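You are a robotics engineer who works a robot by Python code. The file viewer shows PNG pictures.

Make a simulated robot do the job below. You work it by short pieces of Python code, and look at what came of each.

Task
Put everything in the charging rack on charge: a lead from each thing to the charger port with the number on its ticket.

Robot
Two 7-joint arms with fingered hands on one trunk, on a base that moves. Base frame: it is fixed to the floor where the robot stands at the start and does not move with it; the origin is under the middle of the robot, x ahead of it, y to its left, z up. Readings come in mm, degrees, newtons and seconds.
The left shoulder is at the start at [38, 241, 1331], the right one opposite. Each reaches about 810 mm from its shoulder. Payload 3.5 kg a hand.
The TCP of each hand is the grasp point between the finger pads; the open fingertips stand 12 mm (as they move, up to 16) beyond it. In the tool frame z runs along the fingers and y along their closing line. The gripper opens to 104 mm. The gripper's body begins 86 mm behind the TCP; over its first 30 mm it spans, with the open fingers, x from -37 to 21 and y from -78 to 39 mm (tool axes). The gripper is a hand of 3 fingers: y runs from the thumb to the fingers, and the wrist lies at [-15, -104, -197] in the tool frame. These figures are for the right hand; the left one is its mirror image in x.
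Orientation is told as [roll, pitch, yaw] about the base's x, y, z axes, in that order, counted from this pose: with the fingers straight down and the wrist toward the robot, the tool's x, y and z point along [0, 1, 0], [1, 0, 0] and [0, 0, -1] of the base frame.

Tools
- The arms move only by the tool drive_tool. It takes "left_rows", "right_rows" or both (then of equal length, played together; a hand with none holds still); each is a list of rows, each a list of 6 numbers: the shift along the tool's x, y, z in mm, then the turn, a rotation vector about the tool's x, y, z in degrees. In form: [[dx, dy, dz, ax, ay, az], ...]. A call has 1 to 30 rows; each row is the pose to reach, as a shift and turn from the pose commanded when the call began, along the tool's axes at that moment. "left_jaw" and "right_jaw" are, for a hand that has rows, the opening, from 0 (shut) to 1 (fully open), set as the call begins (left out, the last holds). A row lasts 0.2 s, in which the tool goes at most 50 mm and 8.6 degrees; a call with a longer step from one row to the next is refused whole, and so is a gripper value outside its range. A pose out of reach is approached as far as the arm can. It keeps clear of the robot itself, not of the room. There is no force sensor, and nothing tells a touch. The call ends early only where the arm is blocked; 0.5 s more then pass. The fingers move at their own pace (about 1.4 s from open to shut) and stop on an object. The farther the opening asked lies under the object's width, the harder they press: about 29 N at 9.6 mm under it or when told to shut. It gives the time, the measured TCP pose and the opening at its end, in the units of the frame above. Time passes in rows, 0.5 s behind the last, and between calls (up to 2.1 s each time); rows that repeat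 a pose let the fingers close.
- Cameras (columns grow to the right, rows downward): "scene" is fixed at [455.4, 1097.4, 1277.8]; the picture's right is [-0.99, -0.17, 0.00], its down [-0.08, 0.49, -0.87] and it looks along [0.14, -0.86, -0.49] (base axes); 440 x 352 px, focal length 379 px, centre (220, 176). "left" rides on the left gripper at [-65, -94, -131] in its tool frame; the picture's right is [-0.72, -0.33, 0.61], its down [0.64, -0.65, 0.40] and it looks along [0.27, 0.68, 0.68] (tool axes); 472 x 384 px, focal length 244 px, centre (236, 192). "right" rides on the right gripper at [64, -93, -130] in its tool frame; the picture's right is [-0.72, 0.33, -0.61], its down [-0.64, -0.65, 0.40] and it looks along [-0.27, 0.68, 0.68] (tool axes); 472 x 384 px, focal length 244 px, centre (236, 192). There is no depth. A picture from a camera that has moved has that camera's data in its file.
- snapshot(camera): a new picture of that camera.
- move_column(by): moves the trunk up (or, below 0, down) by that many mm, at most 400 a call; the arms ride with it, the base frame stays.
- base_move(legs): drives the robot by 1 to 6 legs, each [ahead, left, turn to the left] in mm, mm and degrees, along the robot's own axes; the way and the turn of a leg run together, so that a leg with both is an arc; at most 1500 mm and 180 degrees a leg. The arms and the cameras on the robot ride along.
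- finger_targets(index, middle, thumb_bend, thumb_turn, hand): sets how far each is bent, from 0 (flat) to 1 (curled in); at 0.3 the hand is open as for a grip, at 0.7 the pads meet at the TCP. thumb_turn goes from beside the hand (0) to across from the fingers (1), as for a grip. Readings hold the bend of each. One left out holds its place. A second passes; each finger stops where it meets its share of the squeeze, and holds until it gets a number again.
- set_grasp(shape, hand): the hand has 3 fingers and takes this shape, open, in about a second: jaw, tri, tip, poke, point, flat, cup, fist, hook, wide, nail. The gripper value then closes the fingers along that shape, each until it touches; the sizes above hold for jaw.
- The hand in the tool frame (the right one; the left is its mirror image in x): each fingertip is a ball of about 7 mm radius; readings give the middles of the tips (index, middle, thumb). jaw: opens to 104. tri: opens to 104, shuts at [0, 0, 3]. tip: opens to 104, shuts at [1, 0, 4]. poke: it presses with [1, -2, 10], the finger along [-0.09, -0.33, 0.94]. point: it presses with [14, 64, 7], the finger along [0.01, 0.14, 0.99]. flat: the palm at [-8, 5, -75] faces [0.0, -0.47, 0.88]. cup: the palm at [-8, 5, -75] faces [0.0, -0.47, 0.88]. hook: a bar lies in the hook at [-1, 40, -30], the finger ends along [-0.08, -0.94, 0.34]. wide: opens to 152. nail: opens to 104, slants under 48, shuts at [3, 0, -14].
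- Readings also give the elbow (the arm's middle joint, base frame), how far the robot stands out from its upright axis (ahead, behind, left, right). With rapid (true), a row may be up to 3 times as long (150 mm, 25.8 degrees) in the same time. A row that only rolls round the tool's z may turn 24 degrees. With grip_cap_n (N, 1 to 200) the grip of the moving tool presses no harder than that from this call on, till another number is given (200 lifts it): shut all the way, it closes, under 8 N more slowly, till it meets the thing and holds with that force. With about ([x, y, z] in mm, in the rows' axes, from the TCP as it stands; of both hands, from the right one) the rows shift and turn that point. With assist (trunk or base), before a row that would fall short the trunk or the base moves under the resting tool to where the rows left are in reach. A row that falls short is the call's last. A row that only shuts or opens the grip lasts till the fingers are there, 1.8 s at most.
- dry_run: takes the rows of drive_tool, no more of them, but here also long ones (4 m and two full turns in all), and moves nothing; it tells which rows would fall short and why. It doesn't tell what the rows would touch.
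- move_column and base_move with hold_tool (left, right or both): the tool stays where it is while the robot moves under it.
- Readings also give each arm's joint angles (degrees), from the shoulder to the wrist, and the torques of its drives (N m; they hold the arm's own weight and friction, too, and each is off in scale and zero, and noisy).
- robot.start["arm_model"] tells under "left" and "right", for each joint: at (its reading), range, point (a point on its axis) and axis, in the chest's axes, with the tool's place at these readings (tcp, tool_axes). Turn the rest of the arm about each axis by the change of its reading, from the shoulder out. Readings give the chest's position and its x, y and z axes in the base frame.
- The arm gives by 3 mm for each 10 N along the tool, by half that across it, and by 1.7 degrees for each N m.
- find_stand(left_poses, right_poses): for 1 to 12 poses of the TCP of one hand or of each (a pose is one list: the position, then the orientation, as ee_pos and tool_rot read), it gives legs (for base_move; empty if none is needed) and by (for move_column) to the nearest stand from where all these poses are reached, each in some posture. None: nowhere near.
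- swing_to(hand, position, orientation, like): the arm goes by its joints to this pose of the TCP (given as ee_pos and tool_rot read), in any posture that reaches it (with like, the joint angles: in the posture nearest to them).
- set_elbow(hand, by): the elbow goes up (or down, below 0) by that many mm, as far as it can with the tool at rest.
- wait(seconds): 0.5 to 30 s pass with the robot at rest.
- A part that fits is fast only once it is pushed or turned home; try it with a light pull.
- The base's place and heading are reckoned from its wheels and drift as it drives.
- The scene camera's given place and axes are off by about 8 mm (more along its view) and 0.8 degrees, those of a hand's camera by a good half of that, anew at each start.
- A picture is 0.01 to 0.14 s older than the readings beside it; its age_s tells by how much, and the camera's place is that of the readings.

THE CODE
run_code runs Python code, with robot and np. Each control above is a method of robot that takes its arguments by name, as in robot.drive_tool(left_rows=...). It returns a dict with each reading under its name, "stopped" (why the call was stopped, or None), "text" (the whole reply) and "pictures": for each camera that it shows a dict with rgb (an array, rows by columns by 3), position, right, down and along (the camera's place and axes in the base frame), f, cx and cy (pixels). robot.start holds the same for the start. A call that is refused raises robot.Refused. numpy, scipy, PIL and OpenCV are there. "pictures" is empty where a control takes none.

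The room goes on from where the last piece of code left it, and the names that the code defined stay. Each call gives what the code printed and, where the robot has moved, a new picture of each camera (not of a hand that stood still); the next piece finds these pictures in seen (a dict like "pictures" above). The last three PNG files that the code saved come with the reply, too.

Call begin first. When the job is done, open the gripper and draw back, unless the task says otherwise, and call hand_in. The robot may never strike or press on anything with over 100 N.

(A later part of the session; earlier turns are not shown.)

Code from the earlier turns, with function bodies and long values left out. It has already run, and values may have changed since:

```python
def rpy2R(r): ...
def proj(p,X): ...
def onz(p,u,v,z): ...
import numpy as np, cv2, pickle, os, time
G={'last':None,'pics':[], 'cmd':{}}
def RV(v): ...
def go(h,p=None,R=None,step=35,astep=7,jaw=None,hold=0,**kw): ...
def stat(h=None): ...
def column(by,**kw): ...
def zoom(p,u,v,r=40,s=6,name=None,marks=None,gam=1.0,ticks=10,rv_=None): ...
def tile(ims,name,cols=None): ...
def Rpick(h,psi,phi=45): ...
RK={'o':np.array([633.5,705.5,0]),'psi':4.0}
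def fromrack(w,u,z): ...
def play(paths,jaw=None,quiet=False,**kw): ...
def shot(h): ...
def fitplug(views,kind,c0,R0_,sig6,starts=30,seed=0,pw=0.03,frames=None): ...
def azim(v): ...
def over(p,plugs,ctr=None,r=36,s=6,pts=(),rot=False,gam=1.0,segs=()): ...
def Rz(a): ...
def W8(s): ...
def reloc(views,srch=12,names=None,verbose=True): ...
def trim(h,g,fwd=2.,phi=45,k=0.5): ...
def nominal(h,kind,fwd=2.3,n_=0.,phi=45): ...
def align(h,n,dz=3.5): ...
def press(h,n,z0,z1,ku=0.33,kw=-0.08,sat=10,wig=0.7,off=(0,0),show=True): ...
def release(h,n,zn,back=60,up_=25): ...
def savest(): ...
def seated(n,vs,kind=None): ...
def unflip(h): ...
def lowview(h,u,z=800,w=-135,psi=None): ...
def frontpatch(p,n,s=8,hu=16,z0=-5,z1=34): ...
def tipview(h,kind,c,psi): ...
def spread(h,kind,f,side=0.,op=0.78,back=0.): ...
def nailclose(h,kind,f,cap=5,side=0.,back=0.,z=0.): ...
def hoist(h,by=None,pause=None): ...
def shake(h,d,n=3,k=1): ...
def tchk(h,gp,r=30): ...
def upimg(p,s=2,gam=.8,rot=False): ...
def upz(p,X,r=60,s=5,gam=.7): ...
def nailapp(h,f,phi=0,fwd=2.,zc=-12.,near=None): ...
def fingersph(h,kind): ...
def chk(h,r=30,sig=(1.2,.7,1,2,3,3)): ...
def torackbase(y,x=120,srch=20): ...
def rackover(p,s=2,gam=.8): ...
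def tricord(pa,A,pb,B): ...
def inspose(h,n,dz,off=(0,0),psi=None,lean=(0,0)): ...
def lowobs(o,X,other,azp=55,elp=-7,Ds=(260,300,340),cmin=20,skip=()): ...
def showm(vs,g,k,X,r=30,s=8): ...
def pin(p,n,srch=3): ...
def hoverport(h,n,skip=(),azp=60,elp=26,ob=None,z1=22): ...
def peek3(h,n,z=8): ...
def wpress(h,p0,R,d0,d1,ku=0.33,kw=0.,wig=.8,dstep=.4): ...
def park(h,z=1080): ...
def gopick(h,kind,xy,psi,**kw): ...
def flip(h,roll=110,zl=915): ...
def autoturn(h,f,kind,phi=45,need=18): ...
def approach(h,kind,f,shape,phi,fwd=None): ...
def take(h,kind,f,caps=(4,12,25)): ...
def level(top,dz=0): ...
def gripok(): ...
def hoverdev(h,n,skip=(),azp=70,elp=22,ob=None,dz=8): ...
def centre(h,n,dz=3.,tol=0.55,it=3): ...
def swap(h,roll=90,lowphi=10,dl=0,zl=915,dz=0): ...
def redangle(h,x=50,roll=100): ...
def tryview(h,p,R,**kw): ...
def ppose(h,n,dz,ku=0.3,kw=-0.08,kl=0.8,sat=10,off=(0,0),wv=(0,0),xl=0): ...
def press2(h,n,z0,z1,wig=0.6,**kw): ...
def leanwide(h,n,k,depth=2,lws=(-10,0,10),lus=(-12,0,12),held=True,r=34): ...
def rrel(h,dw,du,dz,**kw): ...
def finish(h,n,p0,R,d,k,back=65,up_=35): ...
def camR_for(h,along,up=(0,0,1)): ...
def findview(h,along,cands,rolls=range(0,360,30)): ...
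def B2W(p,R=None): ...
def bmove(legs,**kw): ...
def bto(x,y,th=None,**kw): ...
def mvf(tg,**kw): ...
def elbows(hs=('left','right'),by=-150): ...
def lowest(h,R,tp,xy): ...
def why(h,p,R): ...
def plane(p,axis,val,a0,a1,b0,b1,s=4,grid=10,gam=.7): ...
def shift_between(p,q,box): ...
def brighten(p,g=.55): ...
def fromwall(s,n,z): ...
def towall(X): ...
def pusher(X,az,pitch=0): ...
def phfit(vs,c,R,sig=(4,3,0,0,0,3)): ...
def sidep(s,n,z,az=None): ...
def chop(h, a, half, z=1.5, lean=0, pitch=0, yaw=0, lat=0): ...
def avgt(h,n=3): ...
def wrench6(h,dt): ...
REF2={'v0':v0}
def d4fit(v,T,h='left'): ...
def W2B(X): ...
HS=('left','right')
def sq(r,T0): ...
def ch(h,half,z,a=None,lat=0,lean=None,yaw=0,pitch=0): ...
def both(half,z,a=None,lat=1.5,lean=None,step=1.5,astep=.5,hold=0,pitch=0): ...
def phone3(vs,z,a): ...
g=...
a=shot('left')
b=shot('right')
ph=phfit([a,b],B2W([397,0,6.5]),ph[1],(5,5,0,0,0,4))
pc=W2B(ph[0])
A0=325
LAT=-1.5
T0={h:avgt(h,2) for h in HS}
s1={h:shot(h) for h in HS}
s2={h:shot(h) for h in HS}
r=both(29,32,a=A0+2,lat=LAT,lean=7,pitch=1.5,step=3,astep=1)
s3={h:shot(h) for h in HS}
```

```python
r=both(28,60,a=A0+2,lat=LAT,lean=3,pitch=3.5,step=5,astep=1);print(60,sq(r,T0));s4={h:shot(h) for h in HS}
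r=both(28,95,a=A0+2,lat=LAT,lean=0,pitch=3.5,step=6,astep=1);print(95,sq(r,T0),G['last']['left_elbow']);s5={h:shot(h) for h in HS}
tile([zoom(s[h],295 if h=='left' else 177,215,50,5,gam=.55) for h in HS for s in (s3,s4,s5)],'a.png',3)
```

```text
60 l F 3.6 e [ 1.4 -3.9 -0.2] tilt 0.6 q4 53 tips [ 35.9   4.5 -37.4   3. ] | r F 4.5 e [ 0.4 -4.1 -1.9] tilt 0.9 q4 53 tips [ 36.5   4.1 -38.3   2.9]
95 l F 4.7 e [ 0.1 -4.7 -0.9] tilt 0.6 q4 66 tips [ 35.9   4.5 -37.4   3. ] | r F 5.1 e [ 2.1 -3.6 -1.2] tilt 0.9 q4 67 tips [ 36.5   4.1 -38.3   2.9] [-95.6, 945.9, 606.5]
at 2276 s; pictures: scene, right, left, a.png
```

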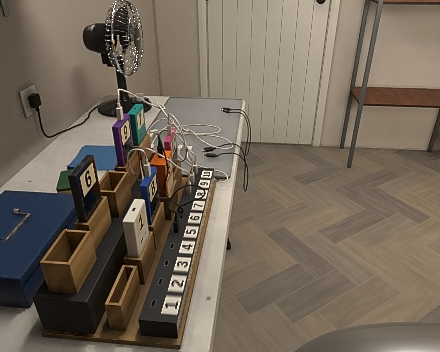

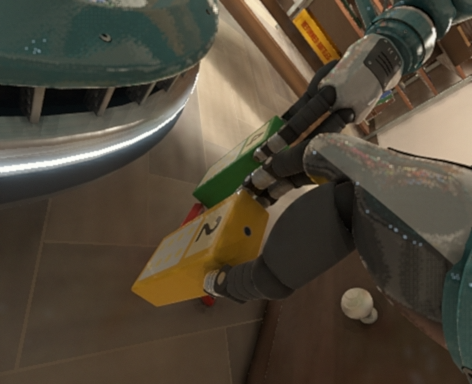

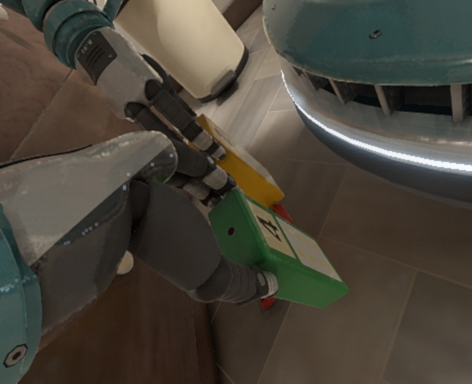

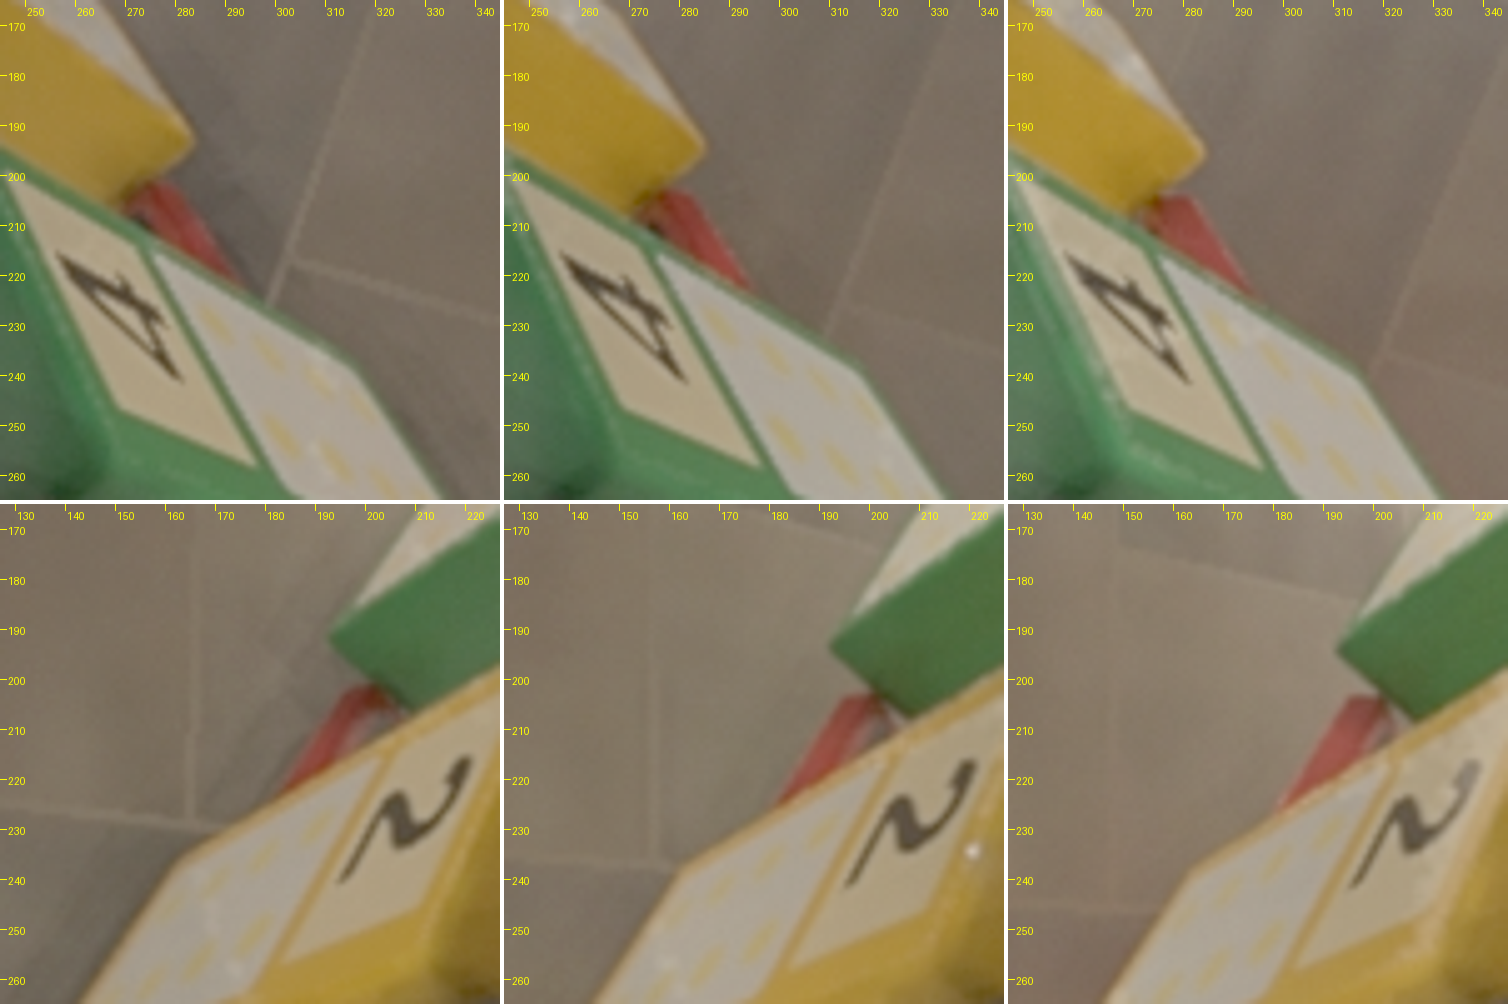

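```python
def phpose(F,th,lat=LAT):
    R=Rz(G['last']['robot x, y, heading'][2])@RV([0,th,0]);return B2W([F,lat,0])+R@np.array([-74,0,6.5]),R
def corner(p,u,v): return W2B(onz(p,u,v,0)).round(1)
c,R=phpose(438,36.2)
tile([over(s5[h],[('PH',c,R)],ctr=c,r=70,s=6,gam=.55) for h in HS],'b.png')
def arc(F,th):
    t=np.radians(th);return F-148*np.cos(t)+13*np.sin(t)+1,148*np.sin(t)+13*np.cos(t)-3
def follow(F,ths,half=28,pitch=3.5):
    P={h:[ch(h,half,arc(F,t)[1],a=arc(F,t)[0],lat=LAT,lean=0,pitch=pitch) for t in ths] for h in HS};return play(P)
print(arc(438,36.2),arc(438,70),arc(438,90))
r=follow(438,np.arange(38,70.1,2));print(sq(r,T0),G['last']['left_elbow']);s6={h:shot(h) for h in HS}
c,R=phpose(438,70);tile([over(s6[h],[('PH',c,R)],ctr=c,r=70,s=6,gam=.55) for h in HS],'a.png')
```

```text
(np.float64(327.24774748177634), np.float64(94.90012286561839)) (np.float64(400.5970228580178), np.float64(140.52076973954814)) (np.float64(452.0), np.float64(145.0))
l F 5.4 e [-0.3 -4.5 -0.7] tilt 0.7 q4 72 tips [ 35.9   4.5 -37.4   3. ] | r F 5.8 e [ 2.1 -3.4 -2. ] tilt 0.9 q4 72 tips [ 36.5   4.1 -37.7   3.1] [-110.9, 983.0, 608.8]
at 2280 s; pictures: scene, right, left, b.png, a.png
```

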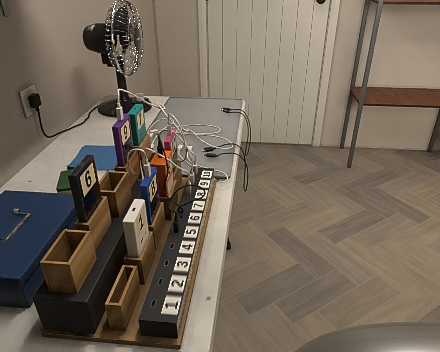

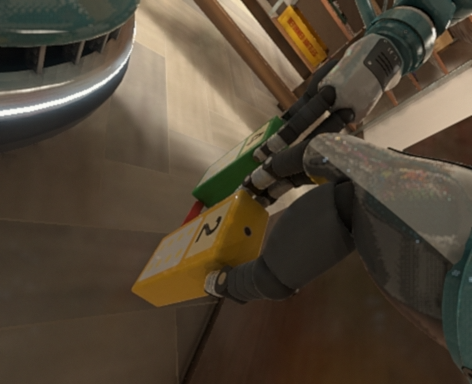

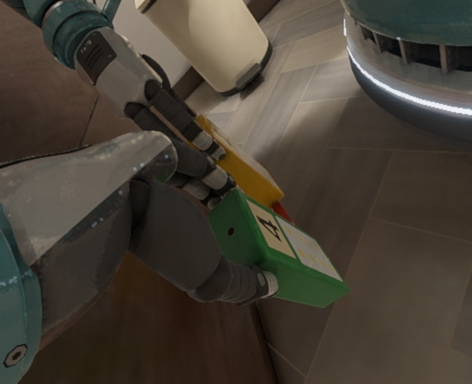

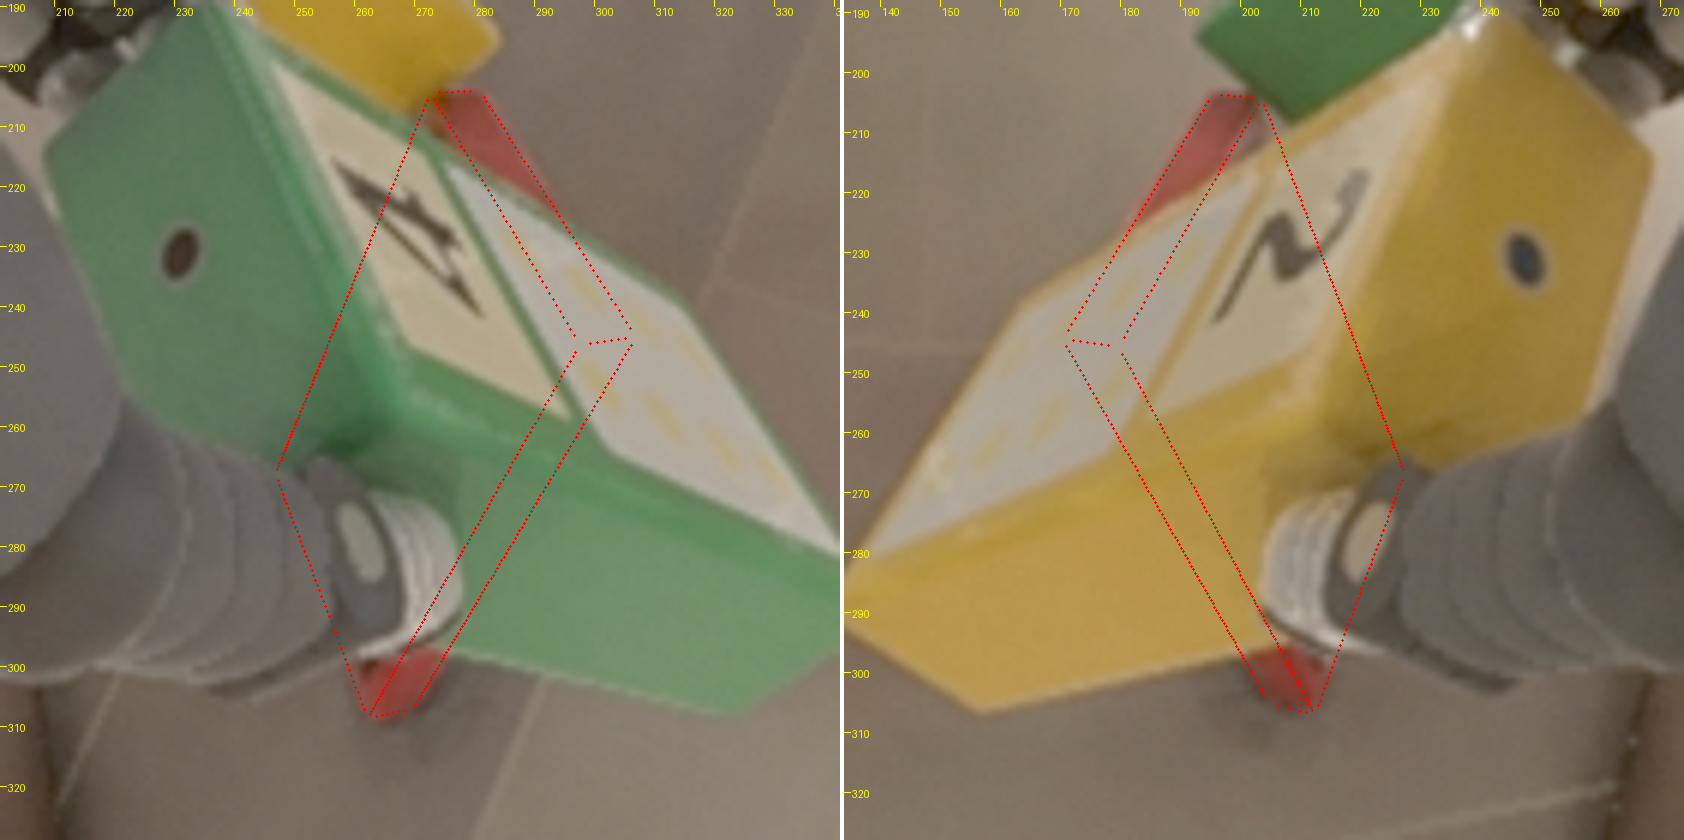

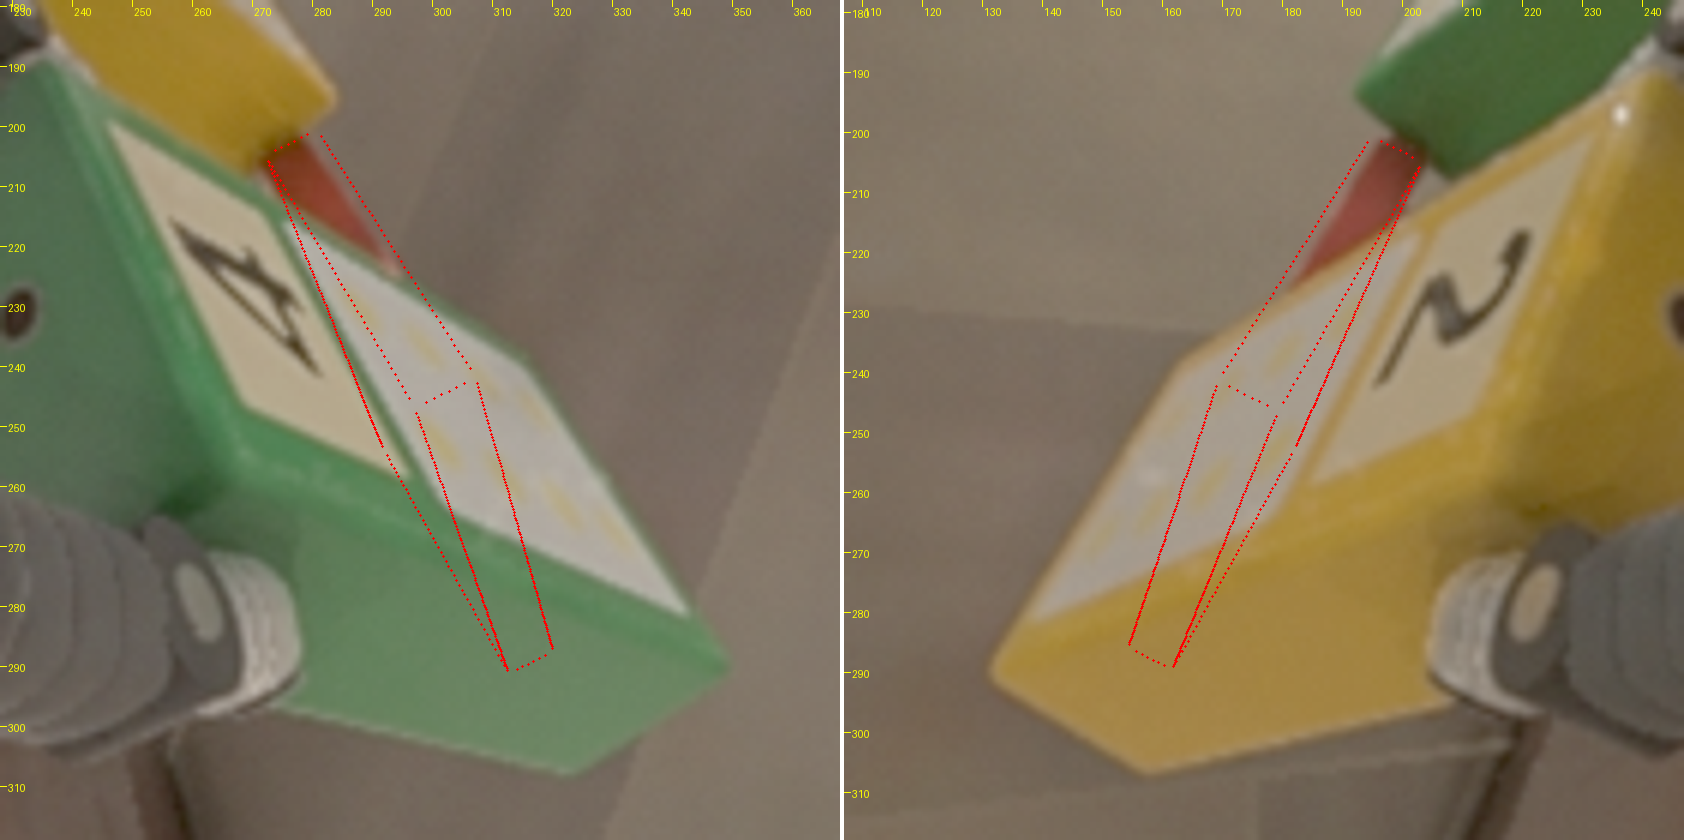

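```python
def arc(F,th):
    t=np.radians(th);return F-148*np.cos(t)+13*np.sin(t)+1,148*np.sin(t)+13*np.cos(t)-3-1.5*min(1,max(0,(th-70)/10))
r=follow(438,np.arange(72,88.1,2));print(sq(r,T0),G['last']['left_elbow']);s7={h:shot(h) for h in HS}
c,R=phpose(438,88);tile([over(s7[h],[('PH',c,R)],ctr=c,r=60,s=7,gam=.55) for h in HS],'a.png')
tile([zoom(s7[h],*proj(s7[h],c),60,7,gam=.55) for h in HS],'b.png')
```

```text
l F 5.0 e [ 1.5 -4.2 -1.5] tilt 0.6 q4 63 tips [ 35.9   4.5 -37.4   3. ] | r F 5.4 e [ 2.2 -4.  -1.9] tilt 1.1 q4 64 tips [ 35.6   3.9 -38.3   3.1] [-102.9, 1024.1, 608.1]
at 2282 s; pictures: scene, right, left, a.png, b.png
```

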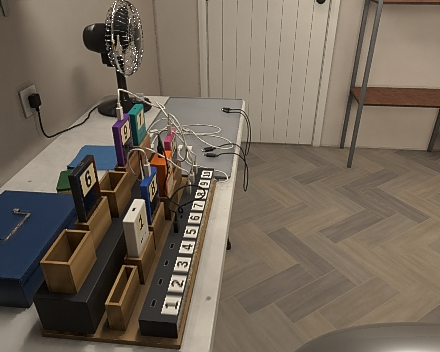

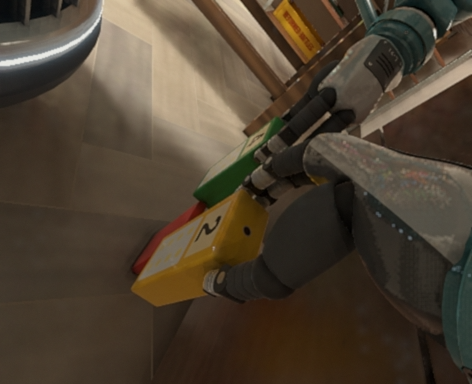

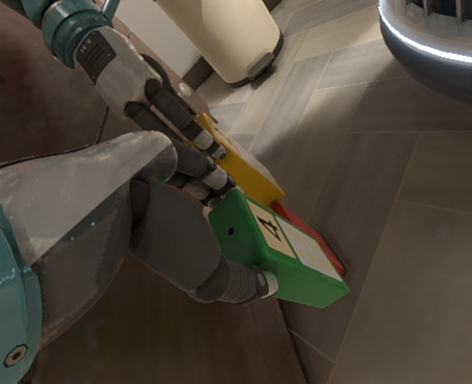

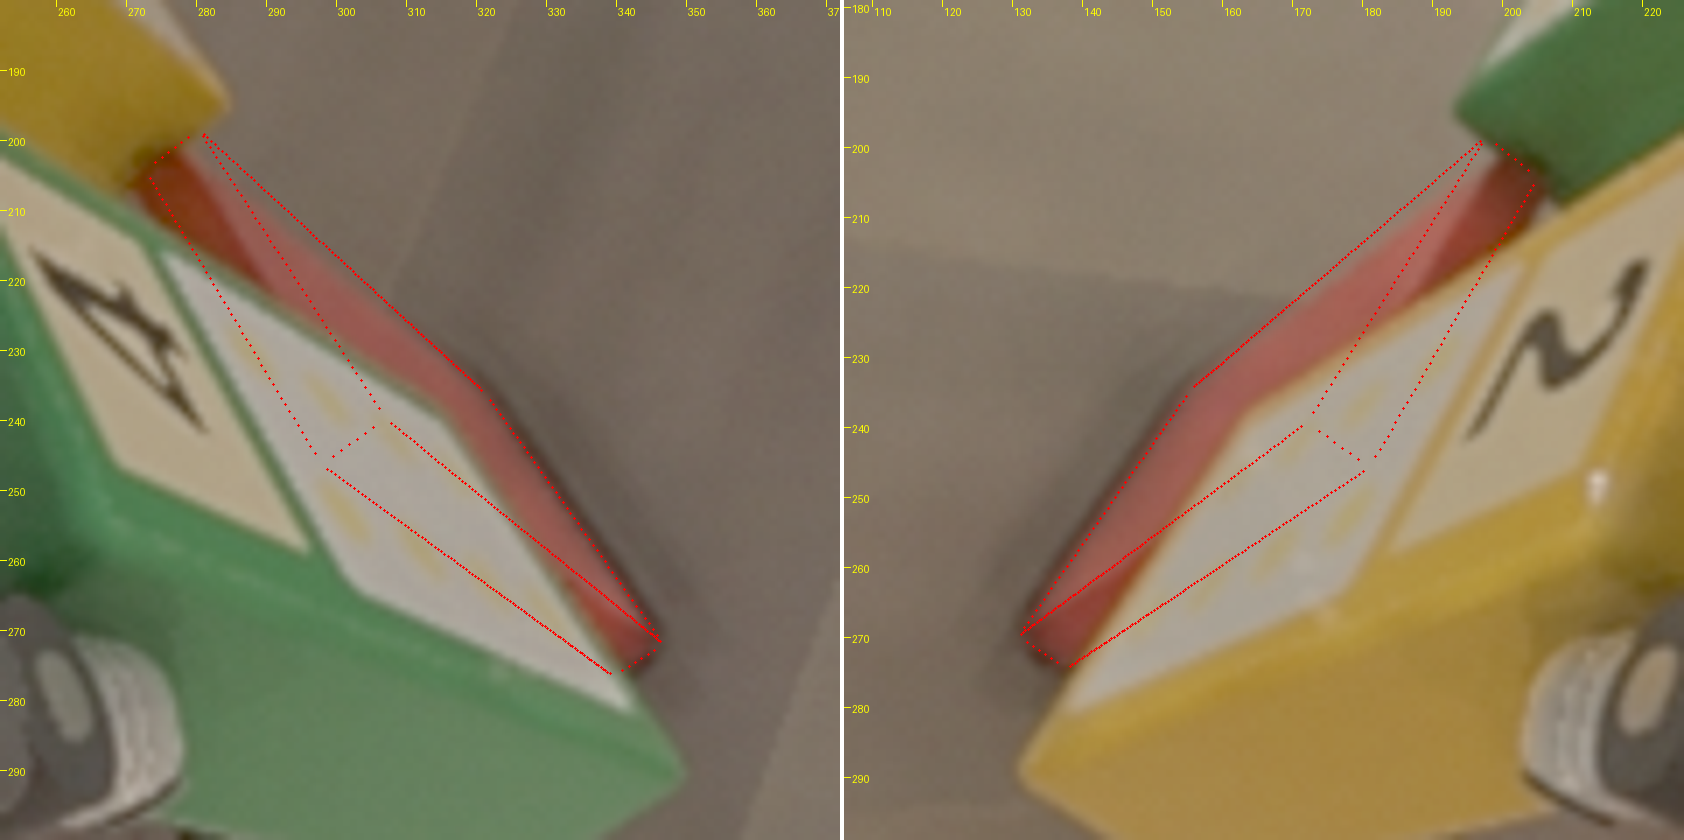

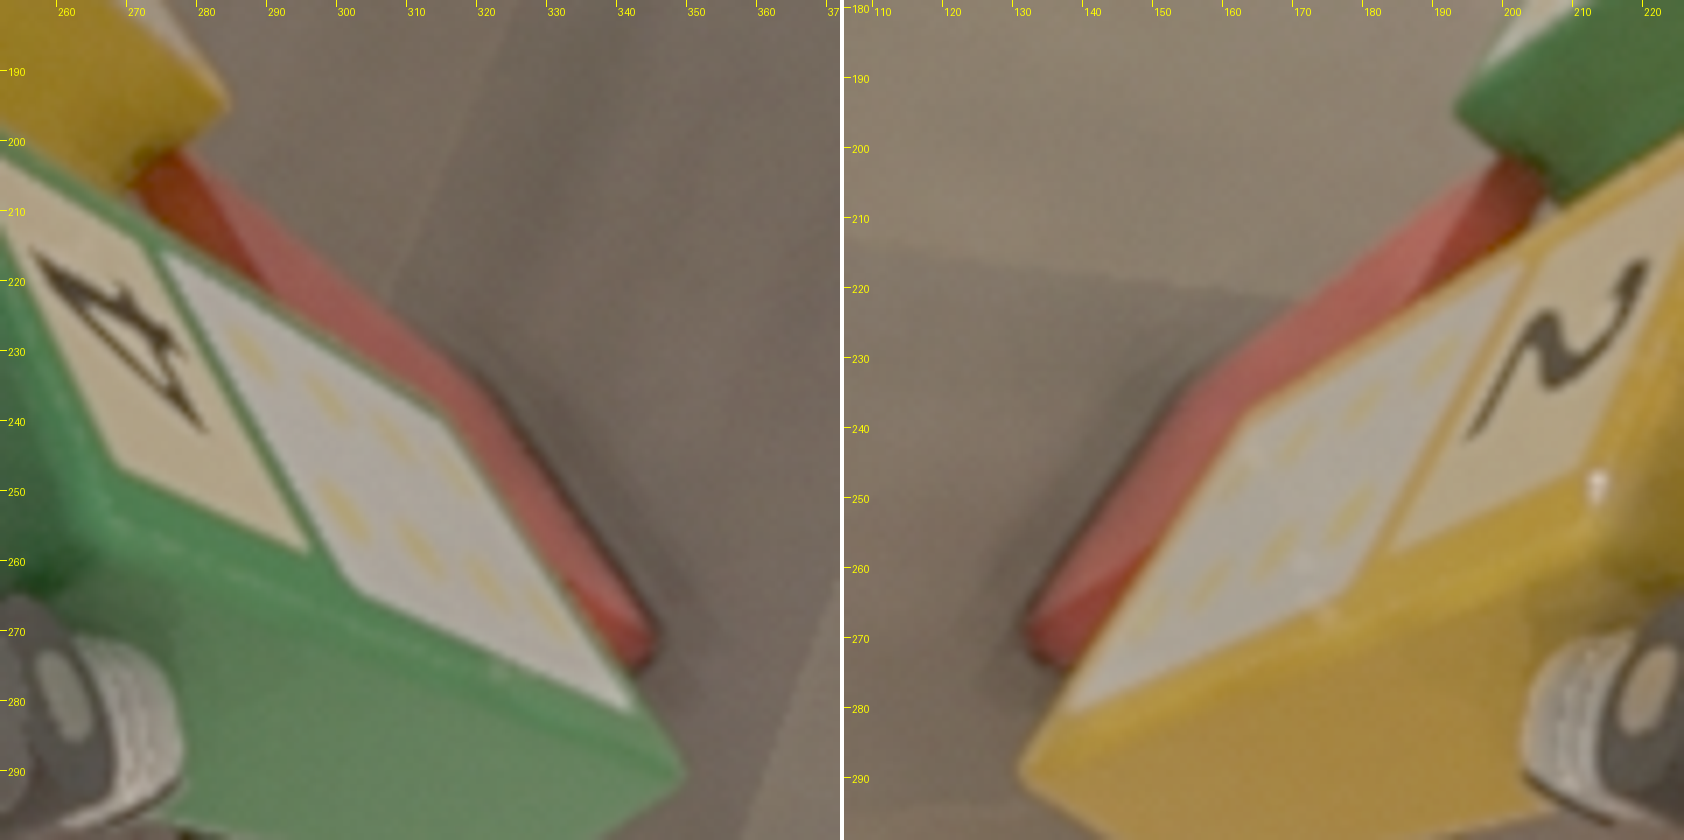

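```python
aE,zE=arc(438,88.3)
r=both(42,zE,a=aE,lat=LAT,lean=0,pitch=2,step=.7,astep=.2);print(sq(r,T0))
r=both(52,zE+3,a=aE,lat=LAT,lean=0,pitch=0,step=2,astep=.5)
G['contact']['left']=G['contact']['right']=False
r=both(60,zE+25,a=aE+28,lat=LAT,lean=0,pitch=0,step=5,astep=.5);print(G['last']['left_elbow']);W8(2)
s8={h:shot(h) for h in HS};c,R=phpose(438,90)
g=fitplug(list(s8.values()),'PH',c,R,(1,3,3,3,1,1),16,pw=0.01);print(g[0],W2B(g[0]),g[1].round(3),g[2]);PHS=g
tile([over(s8[h],[('PH',g[0],g[1])],ctr=c,r=60,s=7,gam=.55,rot=True) for h in HS],'a.png')
```

```text
l F 1.8 e [ 1.8 -3.3 -3.7] tilt 0.0 q4 65 tips [ 36.1   3.8 -37.4   3. ] | r F 1.7 e [-0.8 -0.8 -2.8] tilt 0.2 q4 65 tips [ 35.6   3.9 -38.3   3.1]
STOPPED: stopped in row 8 (right hand): the arm was blocked; the commanded pose is now the measured one
Traceback (most recent call last):
  File "code335", line 5, in <module>
    r=both(60,zE+25,a=aE+28,lat=LAT,lean=0,pitch=0,step=5,astep=.5);print(G['last']['left_elbow']);W8(2)
  File "code324", line 4, in both
    return play({h:interp(*G['cmd'][h],*tg[h],n=n)+[tg[h]]*hold for h in HS})
Exception: stopped
at 2290 s; pictures: scene, right, left
```

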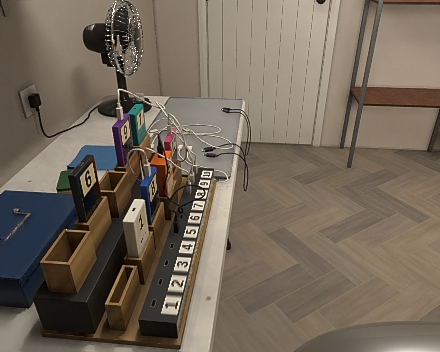

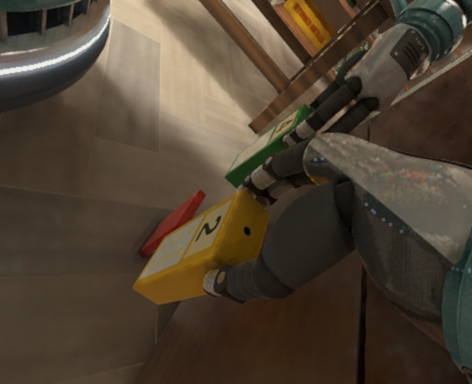

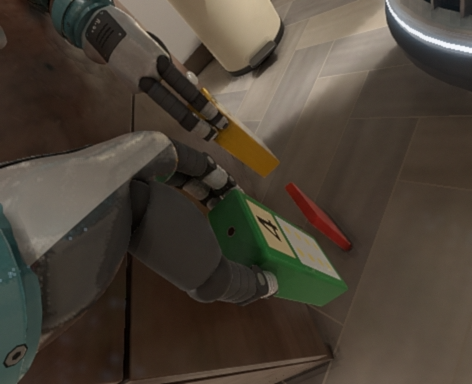

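```python
open('/workdir/notes.txt','a').write('phone STANDS upside-down on floor (t=2290). MISHAP: right wrist touched drawer front/knob at slow speed (arm blocked).\n')
print([W2B(G['cmd'][h][0]).round(0) for h in HS],G['last']['right_joint torques'],G['last']['right_fingertips'])
s8={h:shot(h) for h in HS};c,R=phpose(438,90)
g=fitplug(list(s8.values()),'PH',c,R,(1,3,3,3,1,1),16,pw=0.01);print(g[0],W2B(g[0]),g[1].round(3),g[2]);PHS=g
tile([over(s8[h],[('PH',g[0],g[1])],ctr=c,r=60,s=7,gam=.55,rot=True) for h in HS],'a.png')
both(66,172,a=450,lat=LAT,lean=0,step=5);print(G['last']['left_elbow'])
both(70,172,a=400,lat=LAT,lean=0,step=6);print(G['last']['left_elbow'],G['last']['right_elbow'])
```

```text
[array([475.,  93., 299.]), array([456., -93., 292.])] [10.33, 0.38, 4.38, 3.62, 0.92, -0.02, 0.01] [[9.4, 35.6, 3.9], [-8.3, 36.2, 4.4], [-0.3, -38.3, 3.1]]
[ 148.19 1268.41   73.76] [444.8   -0.66  73.76] [[ 0.01 -0.98 -0.2 ]
 [ 0.   -0.2   0.98]
 [-1.   -0.01 -0.  ]] 2.69
[-129.8, 1009.8, 619.7]
[-140.5, 961.8, 617.3] [544.8, 1116.4, 626.1]
at 2294 s; pictures: scene, right, left, a.png
```

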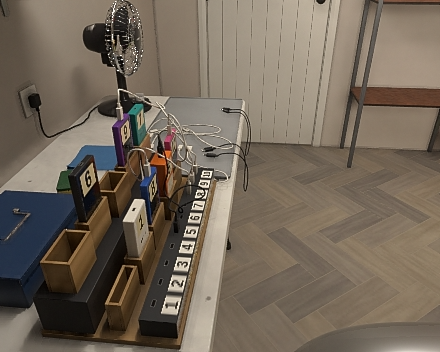

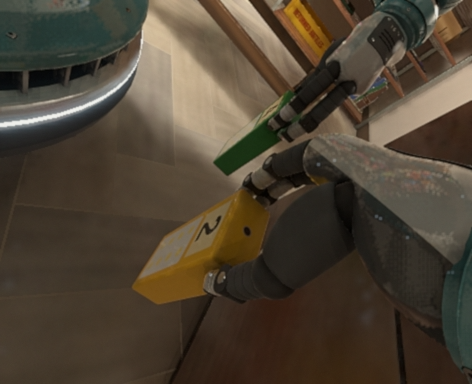

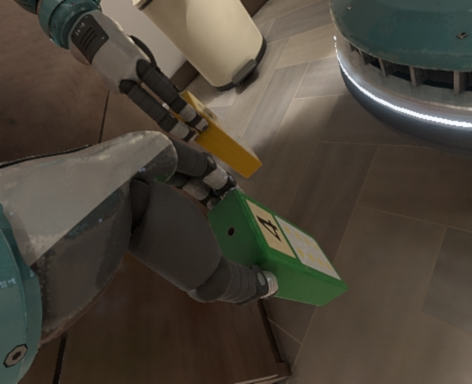

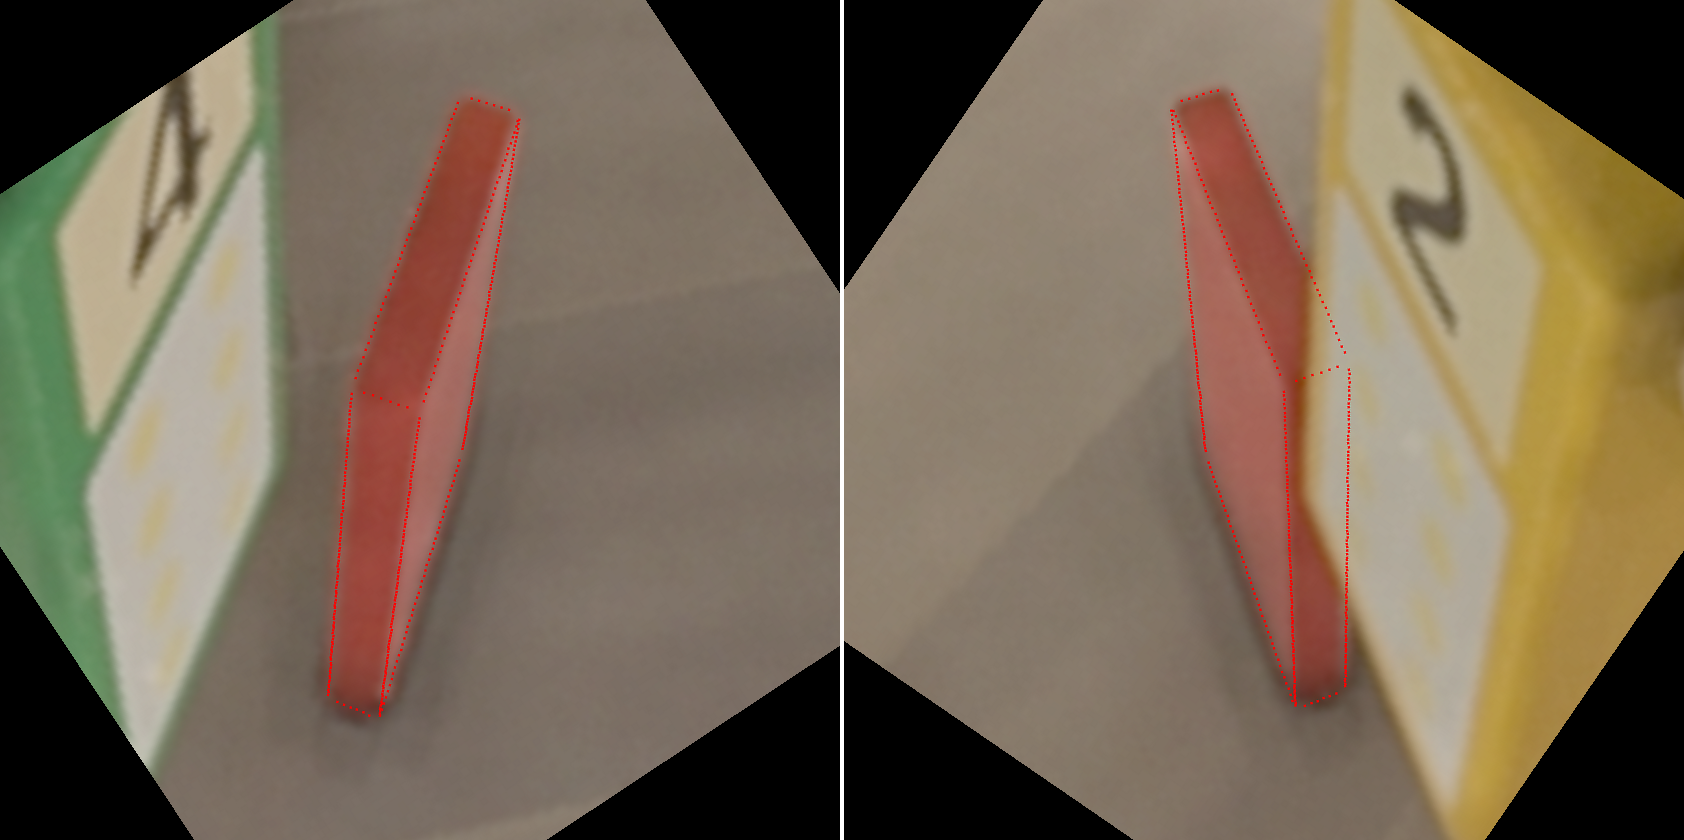

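```python
bmove([[-20,-35,0]])
mvf({'left':B2W([330,150,290],rpy2R([0,0,-50])),'right':B2W([330,-150,290],rpy2R([0,0,50]))},step=10,astep=3);elbows()
for by in (125,125,120):
    column(by);l=G['last'];print(l['chest position'],l['stands out'],l['left_elbow'],l['right_elbow'],l['left_ee_pos'],l['right_ee_pos'])
mvf({'left':[B2W([340,160,790],rpy2R([0,0,-40])),B2W([365,170,930],rpy2R([0,0,-35]))],'right':[B2W([340,-160,790],rpy2R([0,0,40])),B2W([365,-170,930],rpy2R([0,0,35]))]},step=18,astep=5)
elbows();stat();a=shot('left');b=shot('right');tile([upz(p,PHS[0],40,8) for p in (a,b)],'a.png')
```

```text
out [385.0, 240.0, 312.0, 358.0] [9.1, 802.1, 636.5] [558.5, 915.9, 640.9]
[252.2, 923.1, 1034.9] [385.0, 240.0, 425.0, 438.0] [-85.2, 804.2, 754.2] [617.1, 954.1, 761.6] [61.9, 1107.1, 415.1] [356.7, 1165.7, 414.3]
[262.2, 875.5, 1161.1] [384.0, 240.0, 458.0, 460.0] [-118.0, 823.6, 888.0] [631.7, 976.3, 891.1] [60.6, 1108.7, 539.0] [357.3, 1165.6, 539.7]
[268.5, 842.2, 1280.5] [385.0, 240.0, 464.0, 464.0] [-122.7, 835.7, 1017.9] [633.8, 981.5, 1015.8] [61.0, 1107.7, 659.4] [357.6, 1165.5, 658.9]
out [428.0, 240.0, 358.0, 335.0] [-32.3, 805.4, 983.4] [542.1, 920.0, 979.3]
left [  36.2 1137.1  929.8] [ 0.1 -0.2 65.7] open 51.4 err [0. 0. 0.] [0. 0. 0.] q [ -0.  12.  -6. 134.  26. -91. -16.]
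right [ 369.  1203.1  931.8] [  0.   0. 136.] open 51.9 err [0. 0. 0.] [0. 0. 0.] q [ -0.   8.  -5. 134.  24. -93. -18.]
base [272.6, 812.7, 101.0] chest [268.4, 842.9, 1281.4] [-0.1925, 0.9784, -0.0754] out [428.0, 240.0, 358.0, 335.0] t 2312.8
at 2313 s; pictures: scene, right, left, a.png
```

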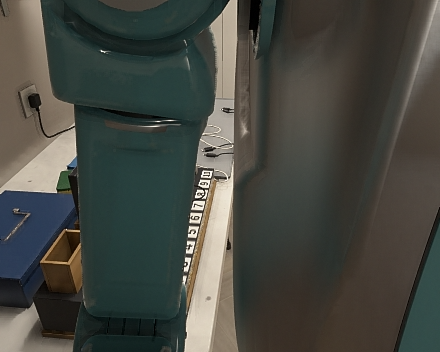

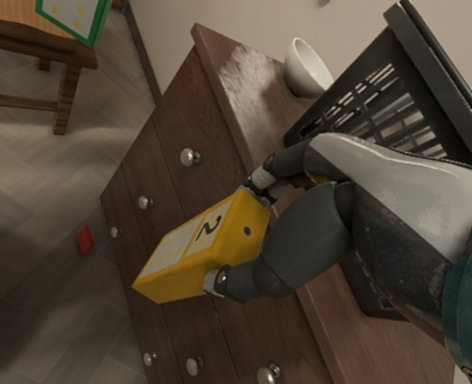

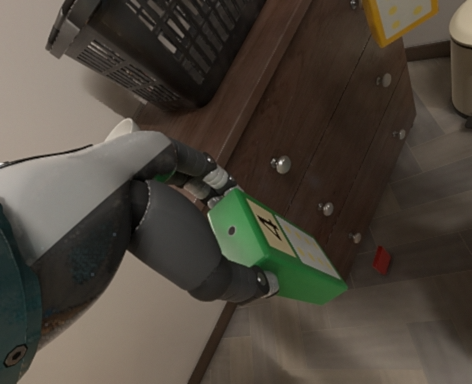

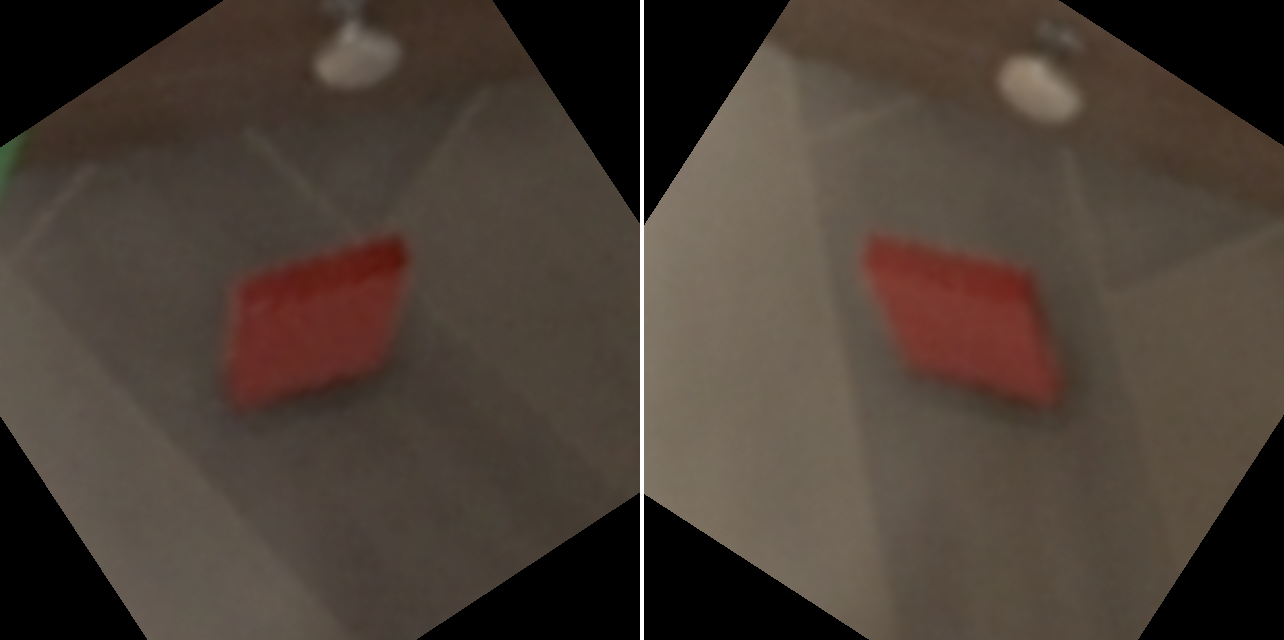

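```python
bto(100,780);bto(70,660,0)
mvf({'left':[B2W([410,180,1020],rpy2R([0,0,-30])),B2W([430,200,1090],rpy2R([0,0,-30]))],'right':[B2W([410,-160,1020],rpy2R([0,0,45])),B2W([470,-130,1150],rpy2R([0,0,70]))]},step=15,astep=4)
column(1276-G['last']['chest position'][2]);bto(210,622)
vs=[shot('left'),shot('right')];reloc(vs,25);print(RK)
h='right';P2=fromrack(131,206.6,953);R2=Rpick('right',RK['psi']+180,0)
mvf({'right':[(P2+[-40,0,205],R2),(P2+[0,0,200],R2),(P2+[0,0,165],R2)],'left':(fromrack(-50,20,1090),rpy2R([0,0,-25]))},step=10,astep=3)
vs=[shot('left'),shot('right')];reloc(vs,8);print(RK);P2=fromrack(131,206.6,953)
g2=d4fit(vs[0],G['cmd']['right'],'right');print('own-camera change since pick',shift_between(REF2['up'][1],vs[1],(150,245,190,285)),shift_between(REF2['up'][1],vs[1],(228,210,262,245)))
tile([zoom(REF2['up'][1],200,245,80,5),zoom(vs[1],200,245,80,5)],'a.png');over(vs[0],[('D4',g2[0],g2[1])],ctr=fromrack(131,206,980),r=80,s=5,rot=True).save('b.png')
```

```text
reloc n 9 shift [-2.66  7.17  0.85 -1.28] err med/max 0.37 1.45
reloc n 9 shift [0.   0.   0.03 0.02] err med/max 0.36 1.46
{'o': array([612.32, 746.6 ,  -1.38]), 'psi': np.float64(8.052936839049163)}
reloc n 8 shift [ 0.07 -0.64 -0.16  0.72] err med/max 0.26 0.62
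reloc n 8 shift [-0.01  0.02 -0.03  0.02] err med/max 0.27 0.62
{'o': array([612.81, 746.03,  -0.64]), 'psi': np.float64(7.85924709692885)}
right unit in hand: bottom [ -0.7  -1.8 129.9] axis [-0.01 -0.03  1.  ] wide [-0.01  1.    0.03] 3.1
own-camera change since pick (0.957, array([-0.4 ,  1.16])) (0.998, array([0.23, 1.6 ]))
at 2331 s; pictures: scene, right, left, a.png, b.png
```

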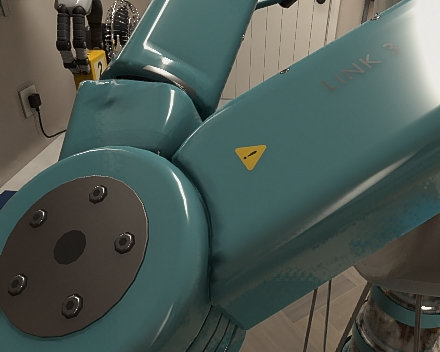

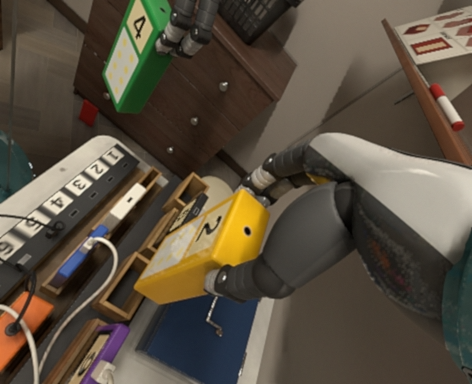

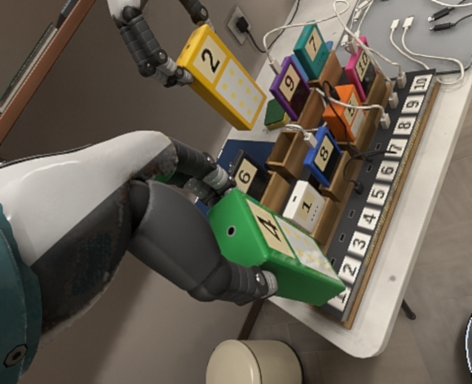

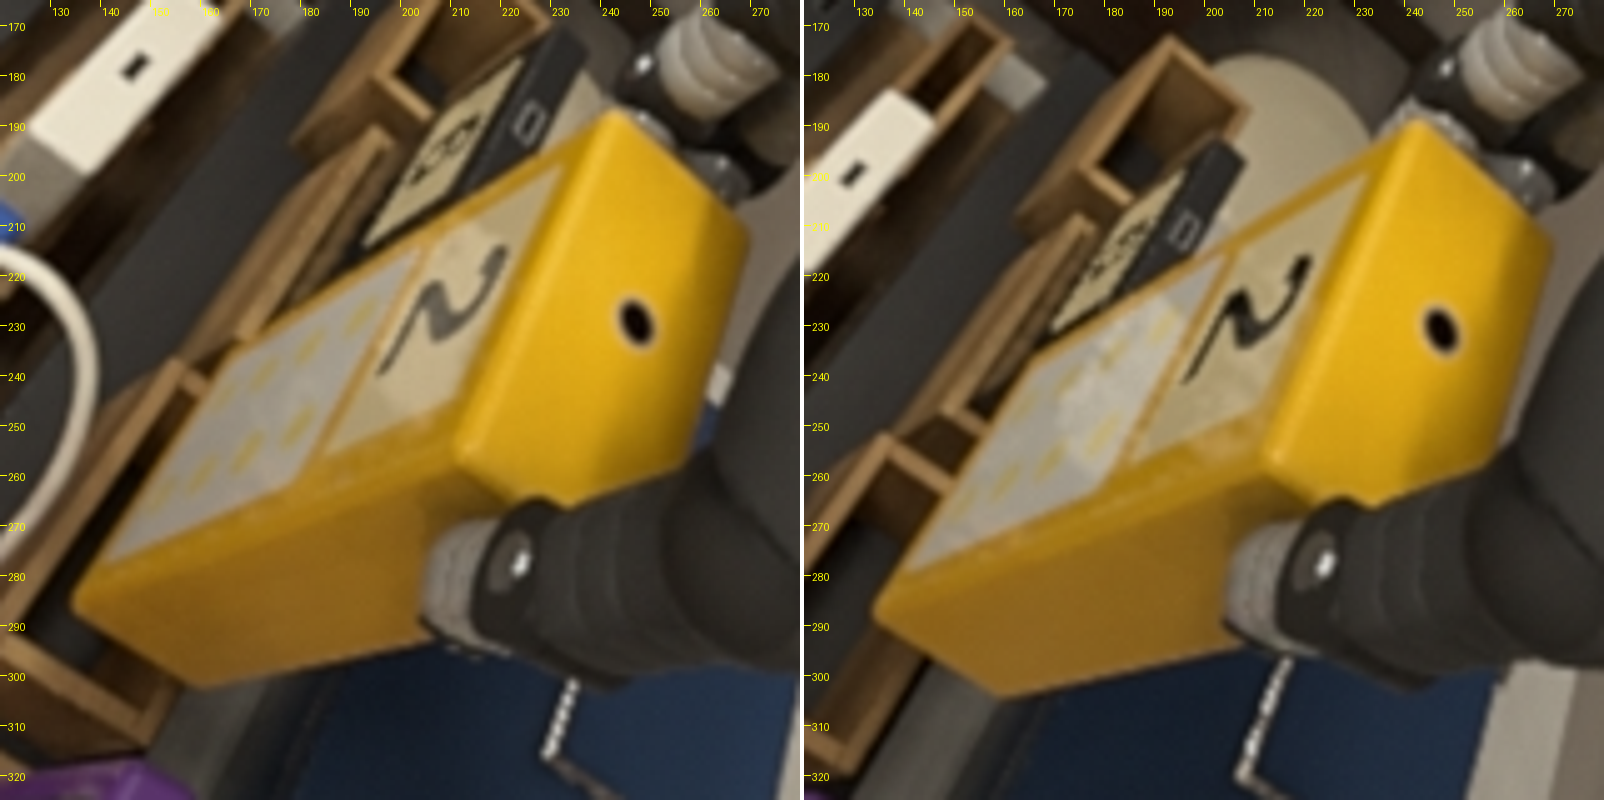

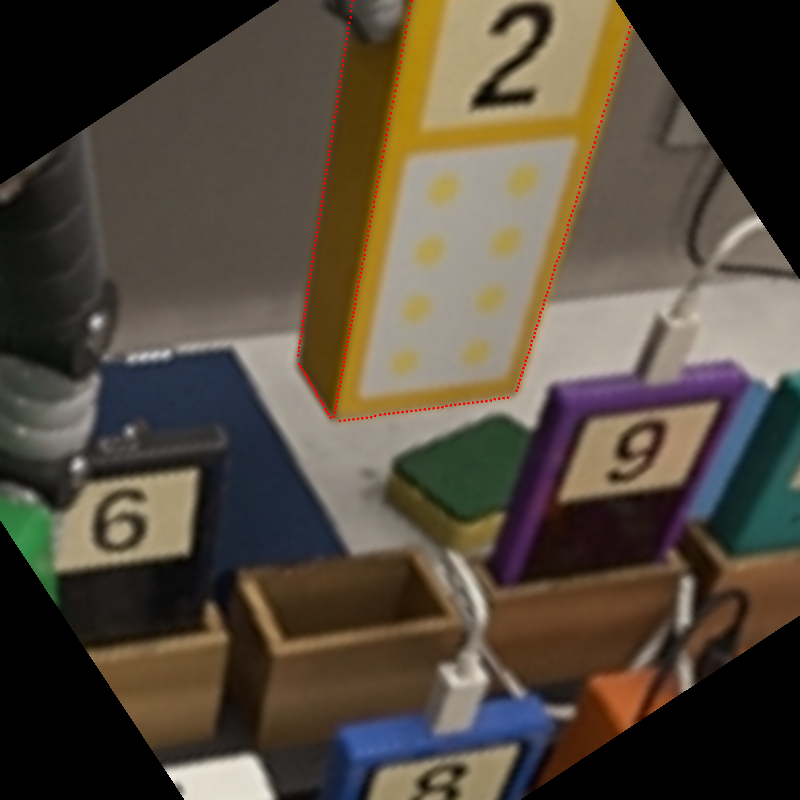

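```python
R2=Rpick('right',RK['psi']+180,0)
go(h,P2+[0,0,95],R2,step=8);v=shot(h);ref=REF2['up'][1]
def patchshift(p,q,z,u0,u1,w0,w1,RKp=None,s=4):
    A=np.array(plane(p,'z',z,u0,u1,w0,w1,s,1000).convert('L'),np.float32);B=np.array(plane(q,'z',z,u0,u1,w0,w1,s,1000).convert('L'),np.float32);return A,B
print('holder',shift_between(ref,v,(118,275,150,312)),shift_between(ref,v,(140,228,166,256)),'unit',shift_between(ref,v,(150,245,190,285)))
J=np.array([proj(v,fromrack(131+a_,206.6+b_,885))-proj(v,fromrack(131,206.6,885)) for a_,b_ in ((1,0),(0,1))]).T;print(J)
go(h,P2+[0,0,67],R2,step=5);vs=[shot('left'),shot('right')]
tile([zoom(ref,150,270,45,8),zoom(v,150,270,45,8)],'a.png')
tile([upz(vs[0],fromrack(131,206,890),40,10),zoom(vs[1],150,270,45,9)],'b.png')
```

```text
holder (0.969, array([0.5, 1.8])) (0.975, array([0.36, 1.44])) unit (0.989, array([-0.09,  1.48]))
[[ 0.68 -0.46]
 [ 0.45  0.74]]
at 2335 s; pictures: scene, right, a.png, b.png
```

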